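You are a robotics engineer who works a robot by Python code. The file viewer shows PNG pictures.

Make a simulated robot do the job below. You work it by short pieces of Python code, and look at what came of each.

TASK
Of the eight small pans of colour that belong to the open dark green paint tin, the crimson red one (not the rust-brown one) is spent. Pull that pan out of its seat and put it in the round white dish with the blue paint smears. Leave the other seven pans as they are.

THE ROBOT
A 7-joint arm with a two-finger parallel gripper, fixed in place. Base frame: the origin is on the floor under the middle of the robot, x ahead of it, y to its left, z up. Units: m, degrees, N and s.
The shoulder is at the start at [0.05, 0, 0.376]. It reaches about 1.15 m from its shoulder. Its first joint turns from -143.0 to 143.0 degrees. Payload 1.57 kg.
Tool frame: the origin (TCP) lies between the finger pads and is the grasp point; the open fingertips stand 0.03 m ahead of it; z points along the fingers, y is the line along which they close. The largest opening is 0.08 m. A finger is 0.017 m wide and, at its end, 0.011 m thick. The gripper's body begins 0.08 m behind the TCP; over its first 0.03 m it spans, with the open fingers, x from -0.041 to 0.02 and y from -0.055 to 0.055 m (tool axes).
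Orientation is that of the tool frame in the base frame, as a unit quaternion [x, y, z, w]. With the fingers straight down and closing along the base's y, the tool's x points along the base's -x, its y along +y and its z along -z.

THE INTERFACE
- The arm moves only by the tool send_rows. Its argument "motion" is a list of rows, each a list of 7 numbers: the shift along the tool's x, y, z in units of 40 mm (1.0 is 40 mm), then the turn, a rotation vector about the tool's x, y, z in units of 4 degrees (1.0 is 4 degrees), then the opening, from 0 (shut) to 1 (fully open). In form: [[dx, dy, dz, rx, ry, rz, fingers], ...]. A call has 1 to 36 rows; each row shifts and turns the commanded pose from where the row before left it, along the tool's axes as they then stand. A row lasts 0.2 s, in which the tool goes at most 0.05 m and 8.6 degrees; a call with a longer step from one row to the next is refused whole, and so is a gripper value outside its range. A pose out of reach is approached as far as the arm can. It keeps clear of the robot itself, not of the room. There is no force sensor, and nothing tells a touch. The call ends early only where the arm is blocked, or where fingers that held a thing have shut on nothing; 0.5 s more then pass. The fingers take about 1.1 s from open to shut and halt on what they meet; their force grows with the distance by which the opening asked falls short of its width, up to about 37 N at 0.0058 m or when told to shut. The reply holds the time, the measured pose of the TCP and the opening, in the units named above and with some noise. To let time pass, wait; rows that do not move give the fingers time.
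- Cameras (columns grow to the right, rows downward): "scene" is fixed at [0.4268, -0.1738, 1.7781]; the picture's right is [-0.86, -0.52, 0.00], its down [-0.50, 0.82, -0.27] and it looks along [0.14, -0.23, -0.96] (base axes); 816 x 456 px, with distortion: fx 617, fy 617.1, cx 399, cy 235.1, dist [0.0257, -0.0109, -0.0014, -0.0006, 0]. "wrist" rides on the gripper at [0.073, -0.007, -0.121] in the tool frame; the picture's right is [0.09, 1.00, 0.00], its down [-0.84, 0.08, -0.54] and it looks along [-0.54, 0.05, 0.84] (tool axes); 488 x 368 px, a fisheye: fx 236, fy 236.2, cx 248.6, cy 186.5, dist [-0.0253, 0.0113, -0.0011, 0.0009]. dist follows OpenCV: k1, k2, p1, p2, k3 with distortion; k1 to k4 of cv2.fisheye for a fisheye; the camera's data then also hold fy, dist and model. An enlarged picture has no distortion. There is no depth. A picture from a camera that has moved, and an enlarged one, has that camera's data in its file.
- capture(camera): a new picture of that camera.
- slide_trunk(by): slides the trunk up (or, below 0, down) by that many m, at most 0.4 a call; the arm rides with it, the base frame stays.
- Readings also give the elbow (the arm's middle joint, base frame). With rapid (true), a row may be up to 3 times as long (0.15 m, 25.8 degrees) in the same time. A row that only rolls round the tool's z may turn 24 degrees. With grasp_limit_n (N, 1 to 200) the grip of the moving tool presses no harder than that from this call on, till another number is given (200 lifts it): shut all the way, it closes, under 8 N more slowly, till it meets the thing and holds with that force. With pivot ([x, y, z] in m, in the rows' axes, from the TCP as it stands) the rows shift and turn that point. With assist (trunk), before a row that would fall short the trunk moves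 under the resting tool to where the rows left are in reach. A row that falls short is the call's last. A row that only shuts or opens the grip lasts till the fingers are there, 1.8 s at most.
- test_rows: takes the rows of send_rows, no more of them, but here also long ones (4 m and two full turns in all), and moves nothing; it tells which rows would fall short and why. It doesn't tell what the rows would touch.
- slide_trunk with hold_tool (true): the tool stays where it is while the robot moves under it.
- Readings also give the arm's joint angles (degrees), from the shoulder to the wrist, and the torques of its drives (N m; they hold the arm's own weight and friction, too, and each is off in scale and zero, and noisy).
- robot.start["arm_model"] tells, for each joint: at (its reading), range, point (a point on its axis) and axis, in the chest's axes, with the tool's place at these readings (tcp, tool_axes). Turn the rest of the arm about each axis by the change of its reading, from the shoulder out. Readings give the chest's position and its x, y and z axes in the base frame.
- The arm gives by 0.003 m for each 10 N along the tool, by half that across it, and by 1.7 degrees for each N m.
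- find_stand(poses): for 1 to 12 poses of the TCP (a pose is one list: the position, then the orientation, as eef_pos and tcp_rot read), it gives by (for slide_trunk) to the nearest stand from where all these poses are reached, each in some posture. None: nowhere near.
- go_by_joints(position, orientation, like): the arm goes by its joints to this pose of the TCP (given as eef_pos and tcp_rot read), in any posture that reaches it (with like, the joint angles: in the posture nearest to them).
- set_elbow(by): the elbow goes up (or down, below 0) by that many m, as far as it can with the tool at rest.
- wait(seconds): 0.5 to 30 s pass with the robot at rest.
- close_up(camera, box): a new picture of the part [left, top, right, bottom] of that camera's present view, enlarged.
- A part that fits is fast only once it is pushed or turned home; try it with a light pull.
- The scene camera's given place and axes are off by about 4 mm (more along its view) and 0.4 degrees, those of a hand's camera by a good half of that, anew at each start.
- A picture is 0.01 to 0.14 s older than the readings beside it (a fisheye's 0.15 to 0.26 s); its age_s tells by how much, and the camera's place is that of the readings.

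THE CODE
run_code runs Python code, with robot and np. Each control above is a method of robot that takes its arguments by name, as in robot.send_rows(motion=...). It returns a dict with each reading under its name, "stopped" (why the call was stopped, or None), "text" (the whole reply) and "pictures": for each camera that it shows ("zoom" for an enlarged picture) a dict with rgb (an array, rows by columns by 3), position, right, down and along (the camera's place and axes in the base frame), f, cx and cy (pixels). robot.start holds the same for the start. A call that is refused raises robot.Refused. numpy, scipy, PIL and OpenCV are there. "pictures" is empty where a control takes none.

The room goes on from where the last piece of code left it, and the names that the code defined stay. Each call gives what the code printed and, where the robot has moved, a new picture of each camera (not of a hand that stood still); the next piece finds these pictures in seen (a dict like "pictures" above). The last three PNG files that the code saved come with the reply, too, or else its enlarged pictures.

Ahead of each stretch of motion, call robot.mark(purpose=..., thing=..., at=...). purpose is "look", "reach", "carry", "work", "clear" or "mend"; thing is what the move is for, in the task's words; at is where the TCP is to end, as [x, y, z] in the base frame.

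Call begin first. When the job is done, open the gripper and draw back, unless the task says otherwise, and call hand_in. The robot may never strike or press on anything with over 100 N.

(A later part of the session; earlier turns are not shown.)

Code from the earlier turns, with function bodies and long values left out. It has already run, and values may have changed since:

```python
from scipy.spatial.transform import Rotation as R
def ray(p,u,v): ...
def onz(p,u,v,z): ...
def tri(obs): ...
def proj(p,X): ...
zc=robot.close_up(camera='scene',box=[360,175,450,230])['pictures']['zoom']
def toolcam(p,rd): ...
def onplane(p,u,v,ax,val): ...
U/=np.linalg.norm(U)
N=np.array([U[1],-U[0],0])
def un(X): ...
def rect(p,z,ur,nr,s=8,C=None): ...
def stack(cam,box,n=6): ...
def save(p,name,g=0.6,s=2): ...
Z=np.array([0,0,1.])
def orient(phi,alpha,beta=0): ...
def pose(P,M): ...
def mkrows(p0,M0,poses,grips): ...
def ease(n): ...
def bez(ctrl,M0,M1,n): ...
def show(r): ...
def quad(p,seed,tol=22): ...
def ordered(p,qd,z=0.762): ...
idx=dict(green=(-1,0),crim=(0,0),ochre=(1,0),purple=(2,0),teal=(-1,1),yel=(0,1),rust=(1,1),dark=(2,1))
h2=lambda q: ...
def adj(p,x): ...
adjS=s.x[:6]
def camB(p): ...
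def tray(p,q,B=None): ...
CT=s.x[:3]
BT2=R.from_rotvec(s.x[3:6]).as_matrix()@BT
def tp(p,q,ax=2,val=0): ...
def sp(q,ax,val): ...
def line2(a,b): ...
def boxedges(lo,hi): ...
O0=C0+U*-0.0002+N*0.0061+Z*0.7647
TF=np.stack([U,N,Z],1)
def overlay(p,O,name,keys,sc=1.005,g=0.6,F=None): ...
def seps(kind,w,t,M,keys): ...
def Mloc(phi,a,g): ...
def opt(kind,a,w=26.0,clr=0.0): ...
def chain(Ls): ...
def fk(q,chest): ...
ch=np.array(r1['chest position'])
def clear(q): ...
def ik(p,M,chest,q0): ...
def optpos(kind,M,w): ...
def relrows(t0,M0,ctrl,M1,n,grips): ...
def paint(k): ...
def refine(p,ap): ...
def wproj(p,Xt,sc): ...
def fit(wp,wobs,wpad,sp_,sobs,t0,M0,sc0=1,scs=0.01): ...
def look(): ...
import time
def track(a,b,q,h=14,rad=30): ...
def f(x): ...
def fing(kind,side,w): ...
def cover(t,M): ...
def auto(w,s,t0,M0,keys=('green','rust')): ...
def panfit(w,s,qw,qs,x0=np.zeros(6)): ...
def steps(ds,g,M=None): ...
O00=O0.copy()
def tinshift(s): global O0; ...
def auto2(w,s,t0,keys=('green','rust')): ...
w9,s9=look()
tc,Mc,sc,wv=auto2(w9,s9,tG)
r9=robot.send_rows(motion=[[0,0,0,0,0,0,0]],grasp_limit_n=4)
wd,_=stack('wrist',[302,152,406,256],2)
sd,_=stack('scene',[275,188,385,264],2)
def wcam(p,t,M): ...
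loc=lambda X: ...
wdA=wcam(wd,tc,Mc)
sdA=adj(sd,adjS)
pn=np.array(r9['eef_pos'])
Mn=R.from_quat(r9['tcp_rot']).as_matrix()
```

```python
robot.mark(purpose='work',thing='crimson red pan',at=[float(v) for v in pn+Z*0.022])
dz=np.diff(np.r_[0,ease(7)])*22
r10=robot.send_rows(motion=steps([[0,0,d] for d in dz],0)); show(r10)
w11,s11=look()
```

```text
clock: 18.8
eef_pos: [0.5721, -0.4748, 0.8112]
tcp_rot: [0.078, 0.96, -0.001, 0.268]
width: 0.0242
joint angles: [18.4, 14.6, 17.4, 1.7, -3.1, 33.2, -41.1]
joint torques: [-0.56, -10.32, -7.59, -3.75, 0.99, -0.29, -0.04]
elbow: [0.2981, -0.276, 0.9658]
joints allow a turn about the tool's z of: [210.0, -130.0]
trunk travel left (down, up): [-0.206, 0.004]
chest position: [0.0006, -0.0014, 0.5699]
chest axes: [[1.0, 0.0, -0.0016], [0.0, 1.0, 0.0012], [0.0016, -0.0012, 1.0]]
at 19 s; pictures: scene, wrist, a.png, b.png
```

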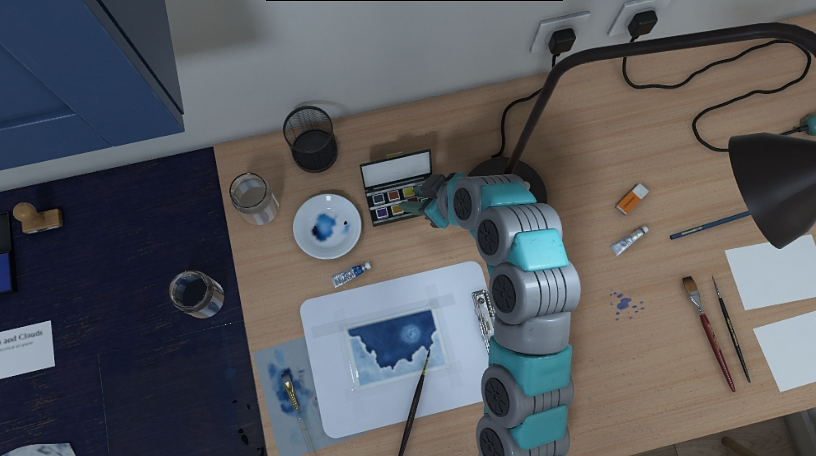

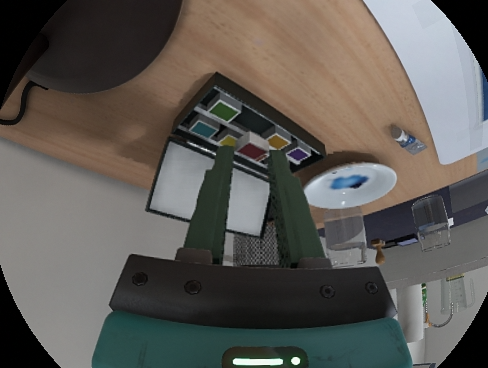

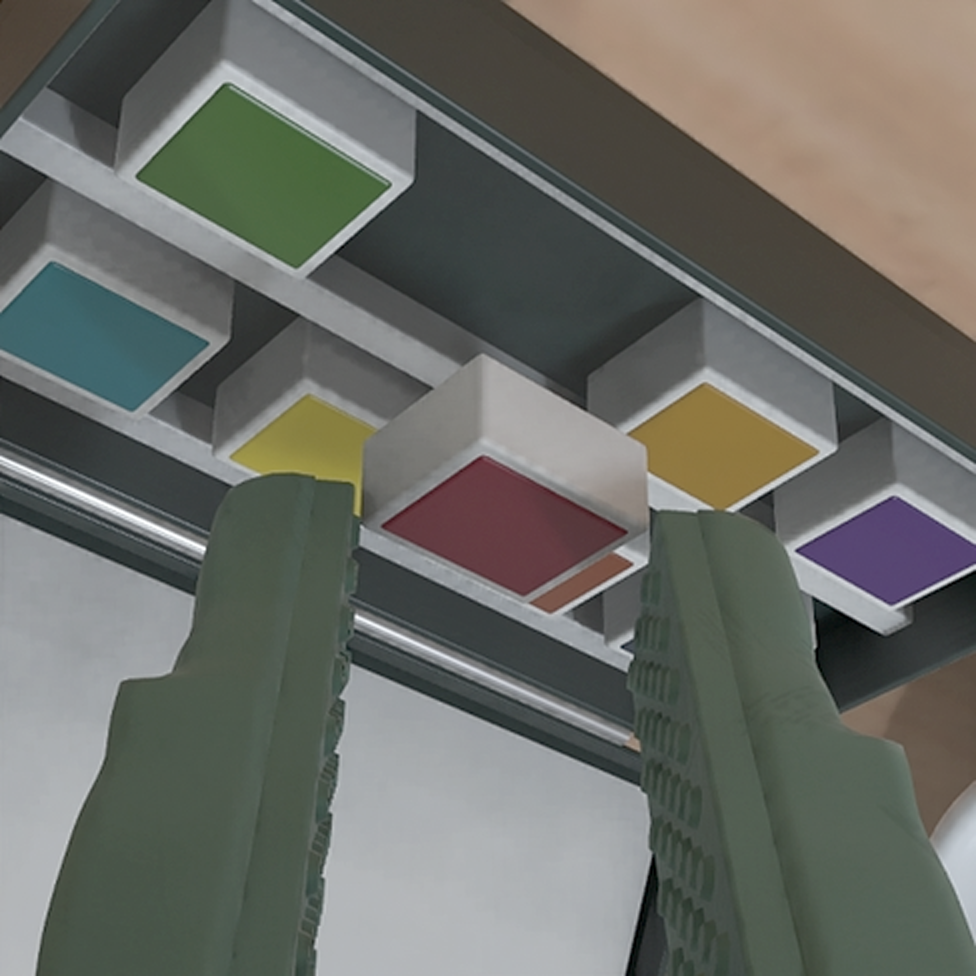

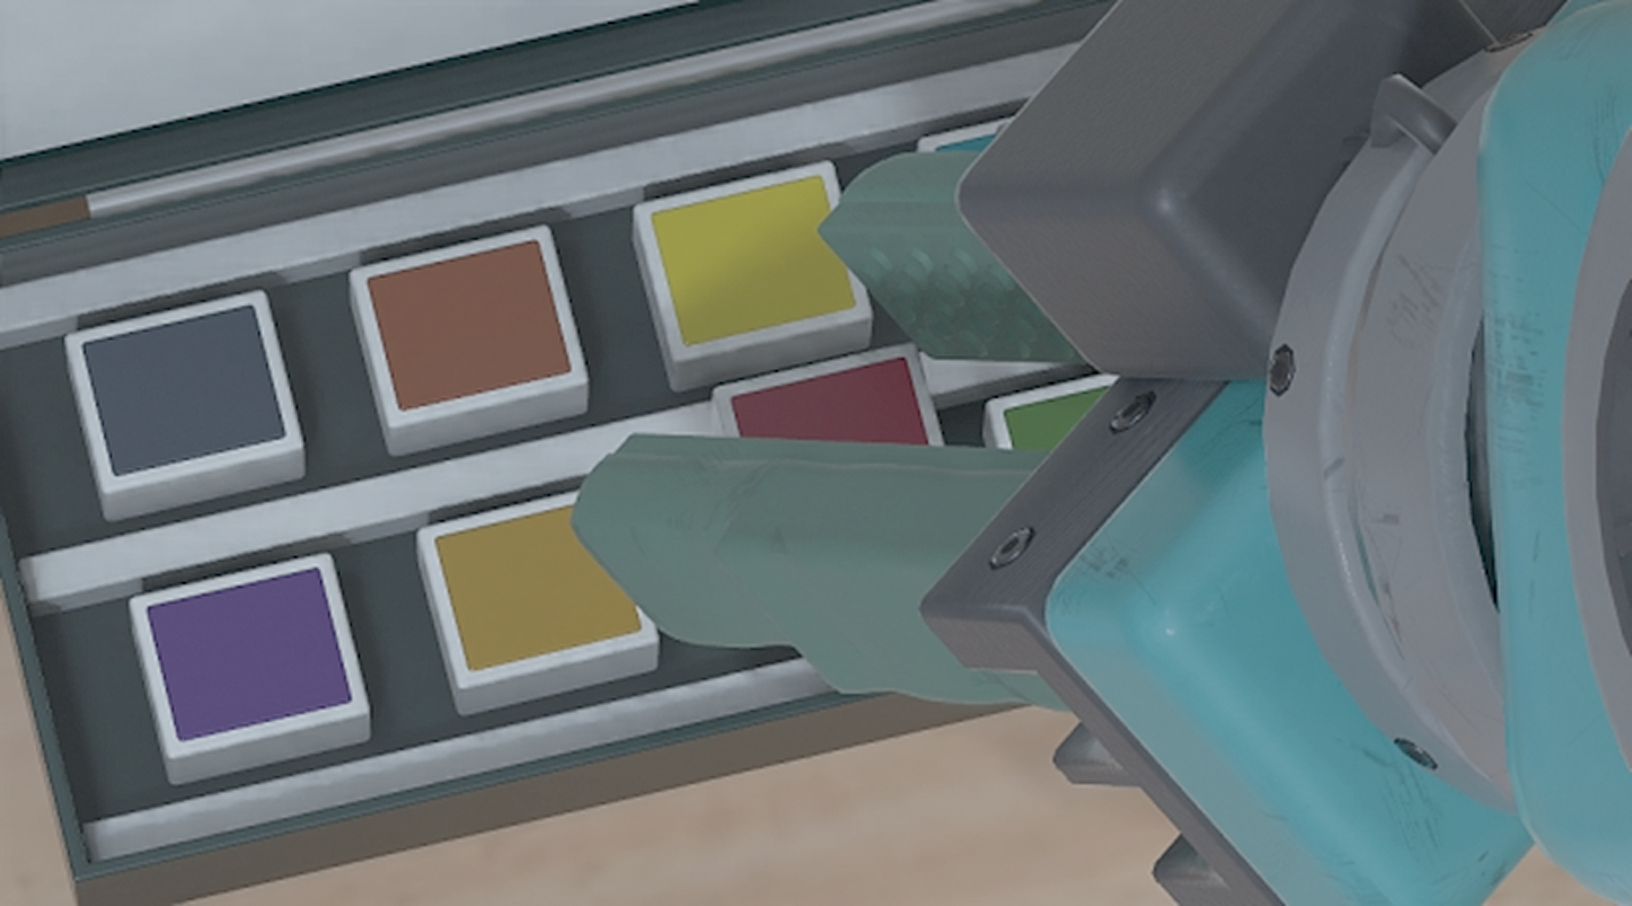

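```python
t0=np.array([3.1,5.1,24.0]); t1=t0+[147,-4,-20.3]
rows=relrows(t0,Mc,[t0+[20,-2,18],t0+[147,-4,32],t1],Mc,15,[0]*15)
robot.mark(purpose='carry',thing='crimson red pan to the round white dish',at=[float(v) for v in np.array(r10['eef_pos'])+TF@(t1-t0)/1000])
r11=robot.send_rows(motion=rows); show(r11)
time.sleep(0.4)
w12,_=stack('wrist',[195,95,305,205],2); s12,_=stack('scene',[275,188,385,264],2)
save(w12,'a.png',0.9);save(s12,'b.png',0.8,2)
```

```text
clock: 22.1
eef_pos: [0.674, -0.3662, 0.7902]
tcp_rot: [0.078, 0.96, -0.001, 0.268]
width: 0.0242
joint angles: [13.1, 13.3, 13.4, 6.2, -4.7, 28.0, -27.4]
joint torques: [-0.25, -11.42, -6.35, -4.7, 0.68, -0.5, -0.09]
elbow: [0.3458, -0.2183, 0.9766]
joints allow a turn about the tool's z of: [200.0, -140.0]
trunk travel left (down, up): [-0.206, 0.004]
chest position: [0.0008, -0.0011, 0.5699]
chest axes: [[1.0, 0.0, -0.002], [0.0, 1.0, 0.0007], [0.002, -0.0007, 1.0]]
at 22 s; pictures: scene, wrist, a.png, b.png
```

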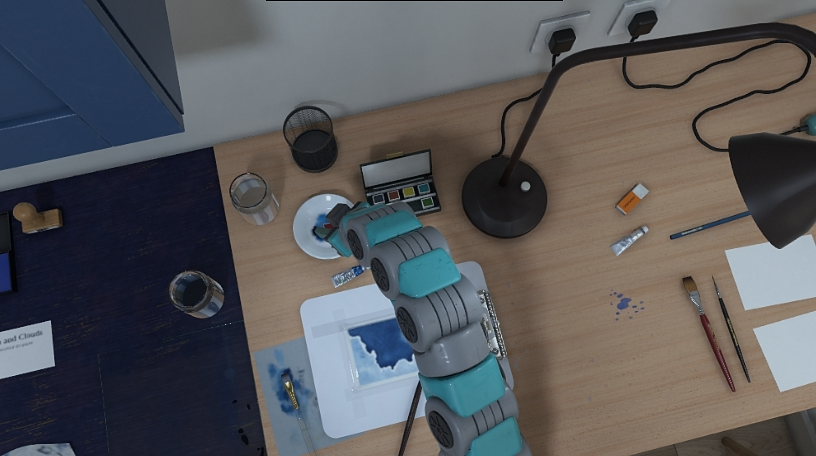

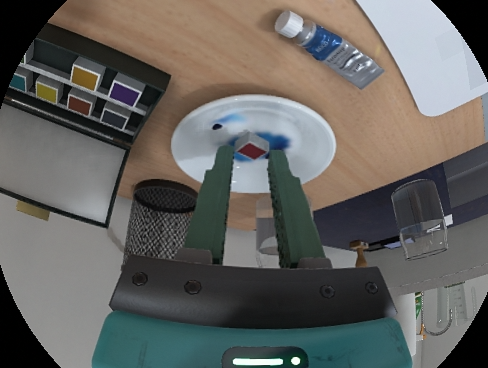

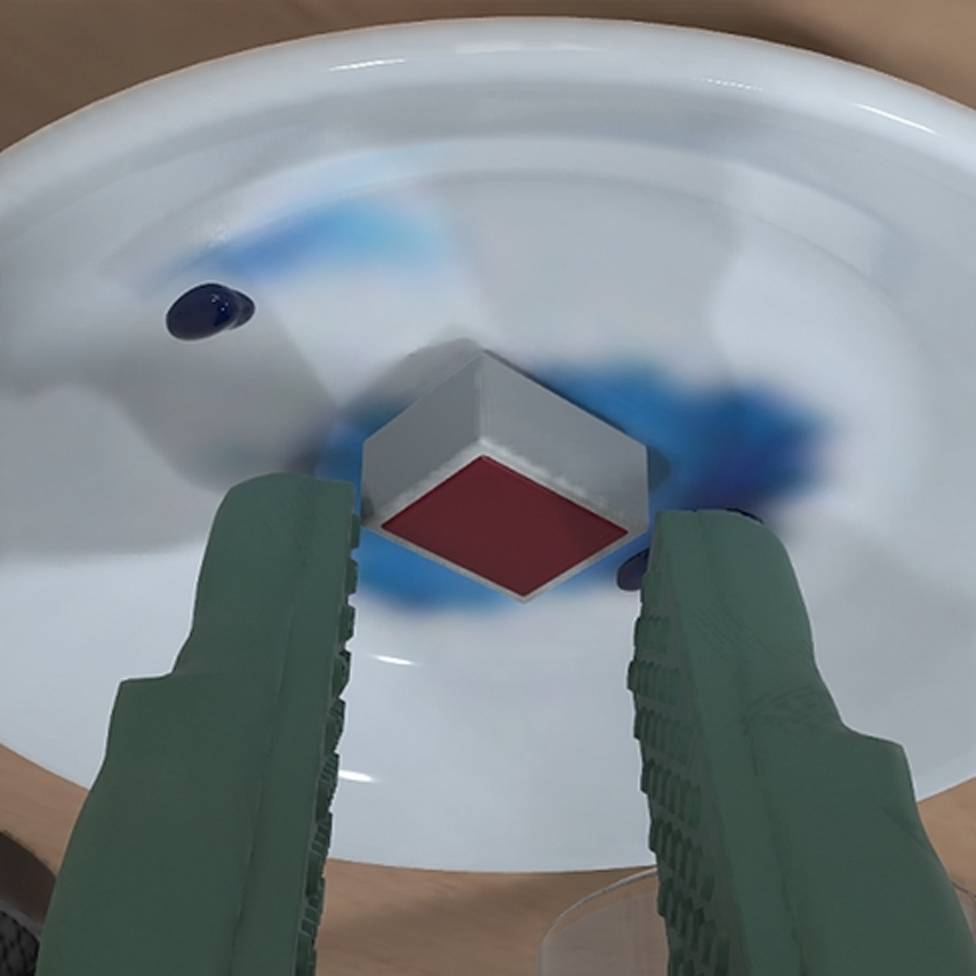

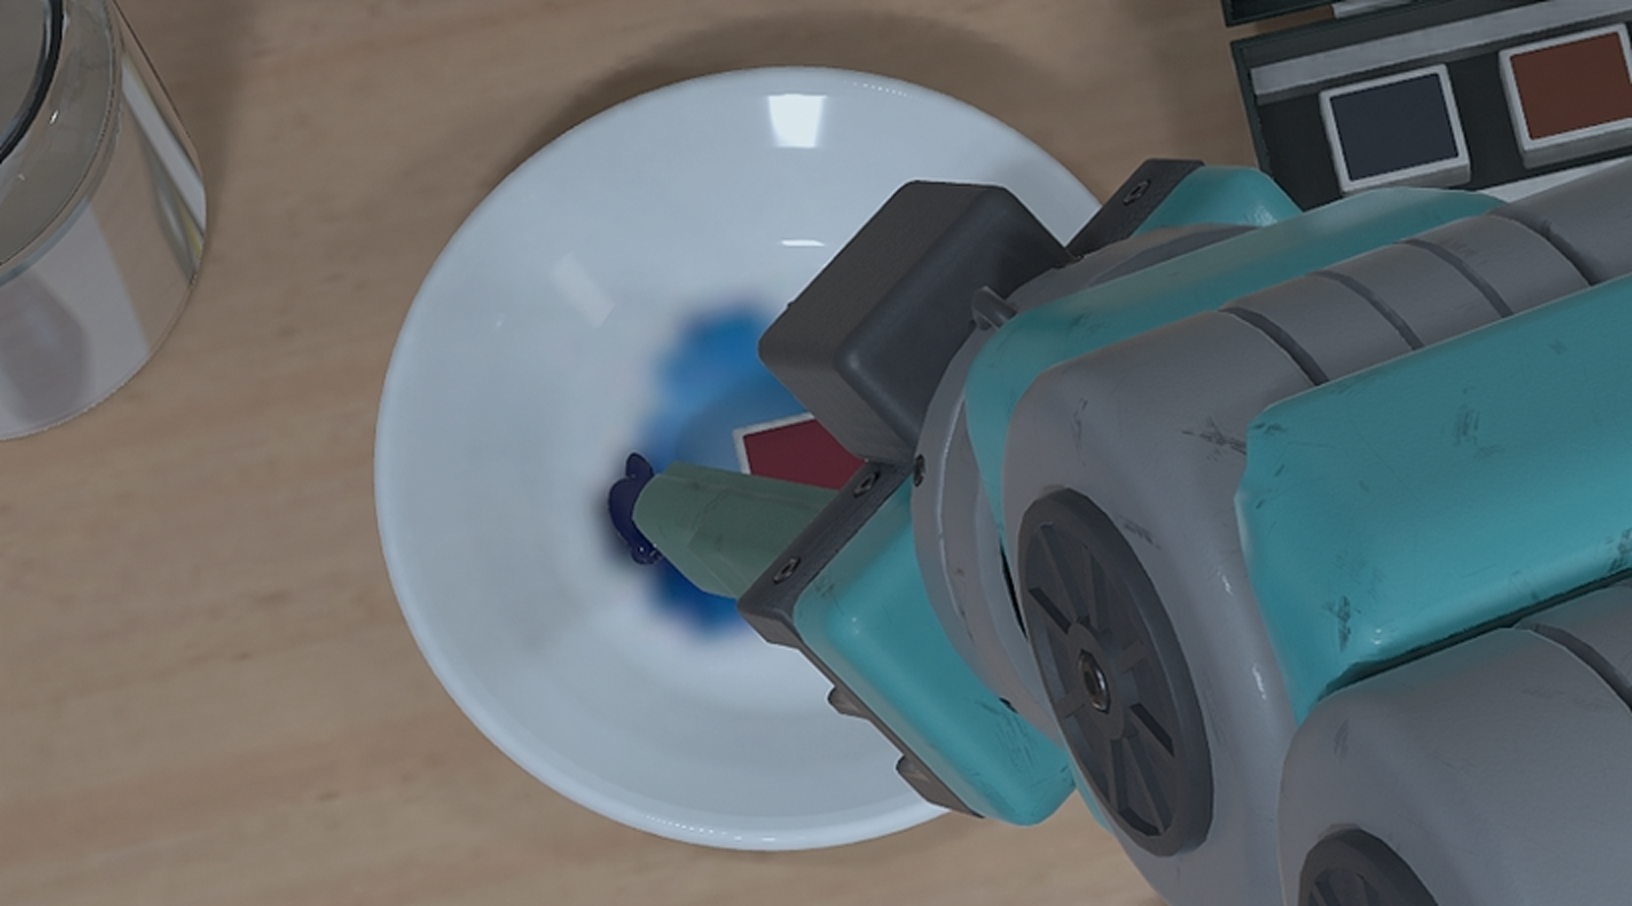

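```python
r12=robot.send_rows(motion=steps([[0,0,-0.8],[0,0,-0.4]],0)); print(r12['eef_pos'],r12['joint torques'])
t0=t1+[0,0,-1.2]; t2=t0+[-10,-130,95]
robot.mark(purpose='clear',thing='crimson red pan',at=[float(v) for v in np.array(r12['eef_pos'])+TF@(t2-t0)/1000])
n=11
rows=[[0,0,0,0,0,0,0.48]]+relrows(t0,Mc,[t0+[-5,-8,55],t2],Mc,n,[0.48]*3+[1]*(n-3))
r13=robot.send_rows(motion=rows,grasp_limit_n=200); show(r13)
time.sleep(0.4)
s13,_=stack('scene',[285,165,455,265],2); save(s13,'a.png',0.8,2)
s14,_=stack('scene',[360,175,450,230],2); save(s14,'b.png',0.7,1.5)
sA=adj(s14,adjS)
for k in idx:
    if k=='crim':continue
    q0=proj(sA,O00+paint(k)@TF.T/1000)
    try:
        a=refine(s14,refine(s14,q0)); b=refine(zc,refine(zc,q0))
        print(k,(np.mean([onz(sA,*x,0.765)-onz(sA,*y,0.765) for x,y in zip(a,b)],0)@TF*1000).round(2))
    except Exception as e: print(k,e)
```

```text
[0.6741, -0.3649, 0.7906] [-0.52, -10.72, -6.23, -3.91, 0.65, -0.65, -0.09]
clock: 26.2
eef_pos: [0.5744, -0.2818, 0.8865]
tcp_rot: [0.078, 0.96, -0.004, 0.27]
width: 0.0801
joint angles: [15.4, 5.6, 10.4, 12.1, -9.0, 27.8, -18.9]
joint torques: [-1.36, -8.86, -5.37, -4.74, 0.66, -0.76, -0.05]
elbow: [0.2314, -0.1615, 1.0624]
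joints allow a turn about the tool's z of: [200.0, -150.0]
trunk travel left (down, up): [-0.206, 0.004]
chest position: [0.0003, -0.0009, 0.5699]
chest axes: [[1.0, 0.0, -0.0011], [0.0, 1.0, 0.0003], [0.0011, -0.0003, 1.0]]
green [-0.02 -0.14  0.  ]
ochre [-0.29  0.2   0.  ]
purple [-0.01 -0.16  0.  ]
teal [-0.16 -0.03  0.  ]
yel [ 0.02 -0.16  0.  ]
rust [ 0.01 -0.15  0.  ]
dark [ 0.01 -0.15  0.  ]
at 26 s; pictures: scene, wrist, a.png, b.png
```

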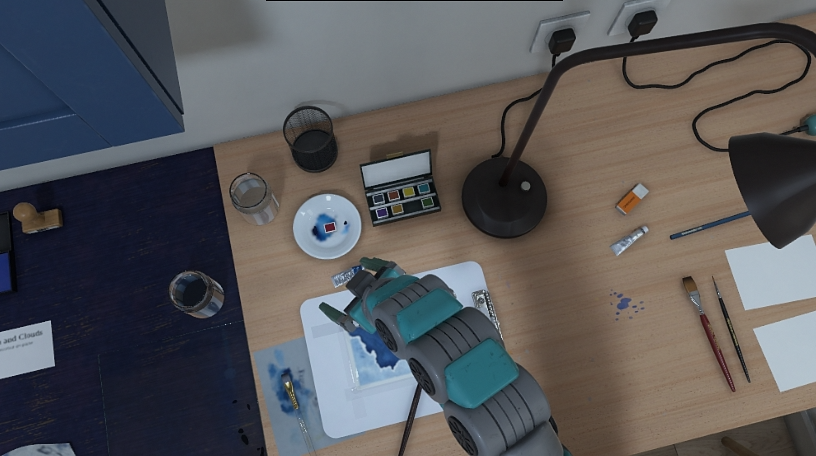

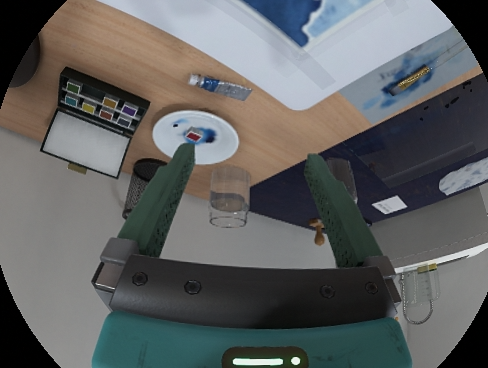

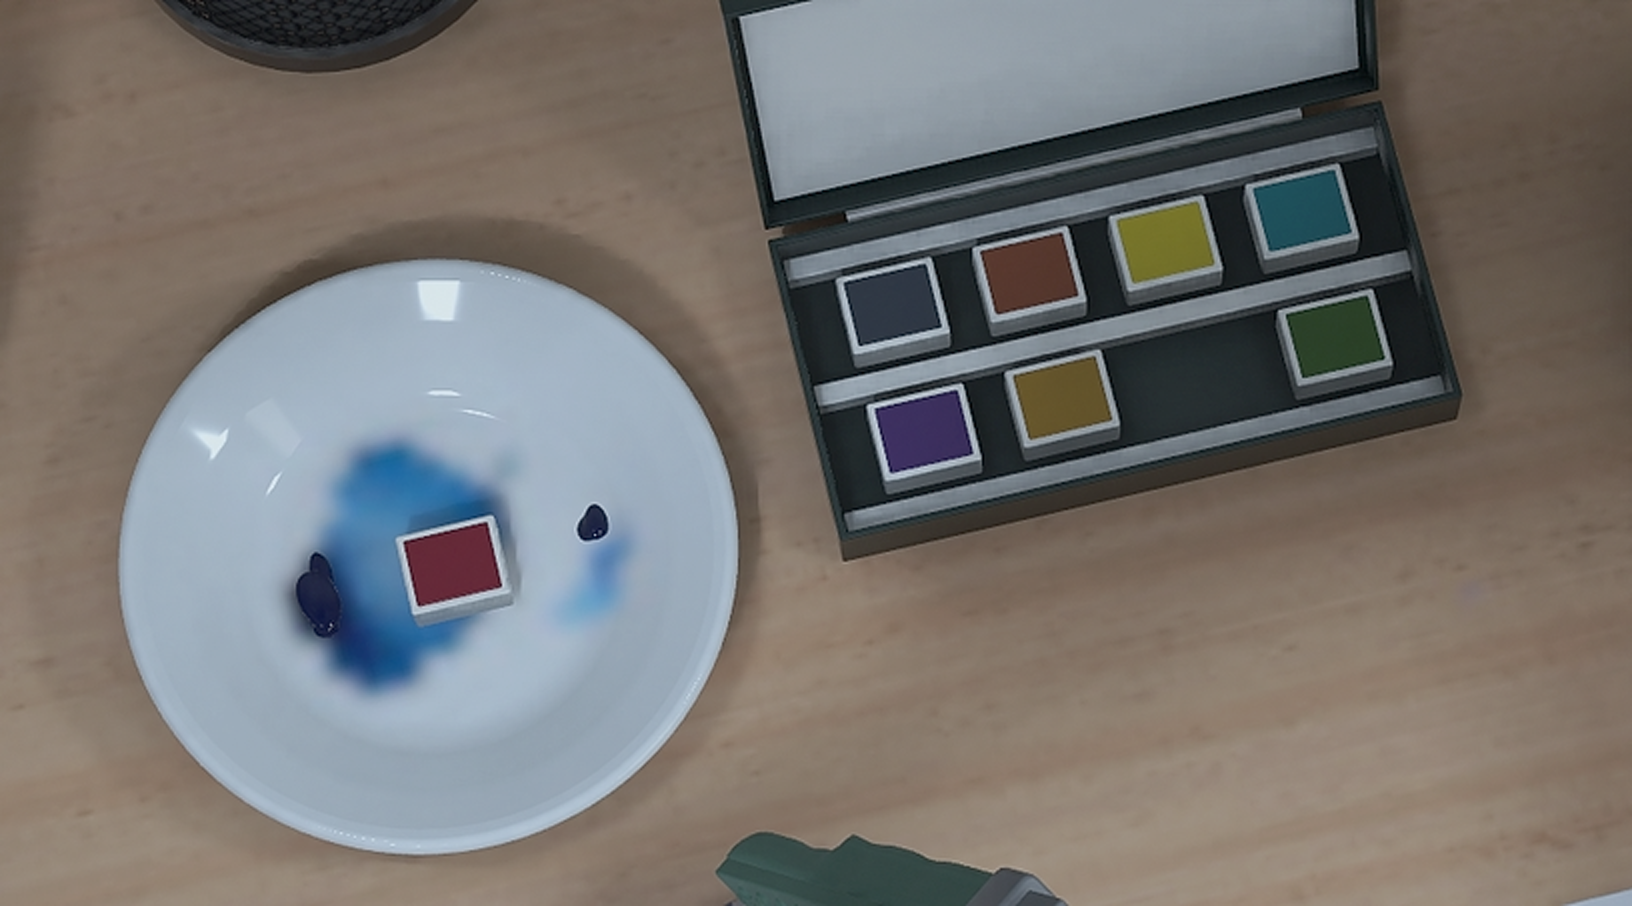

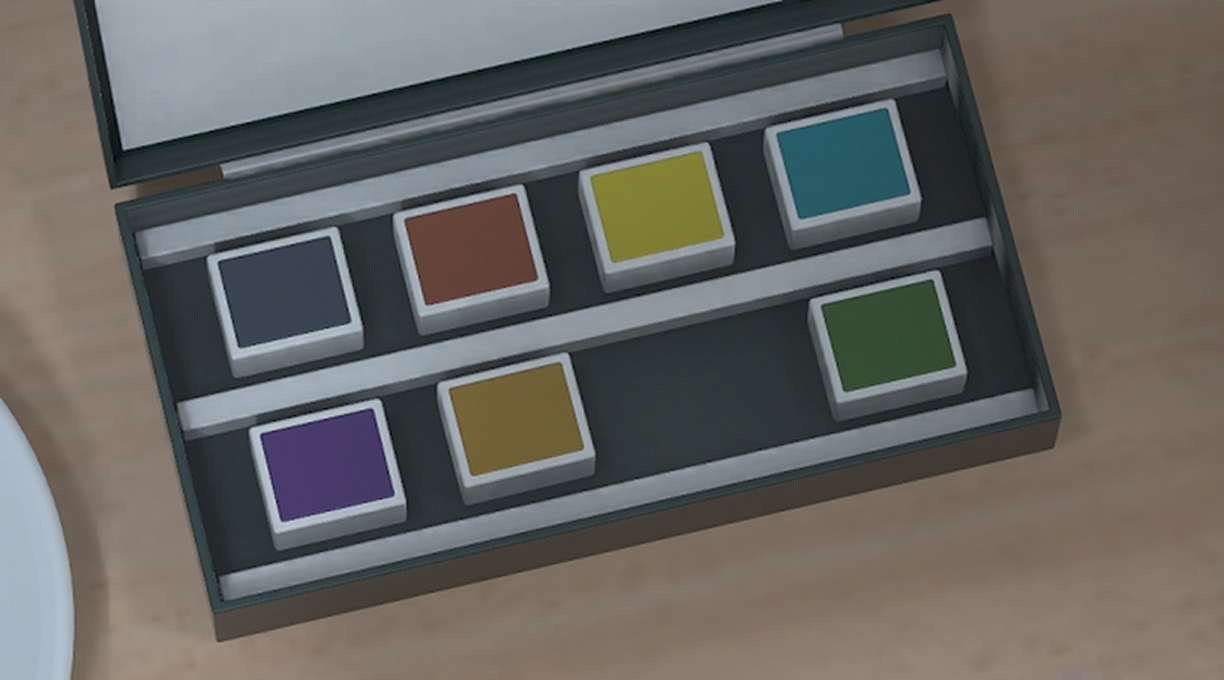

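Request:
hand_in()

```text
Handed in.
```

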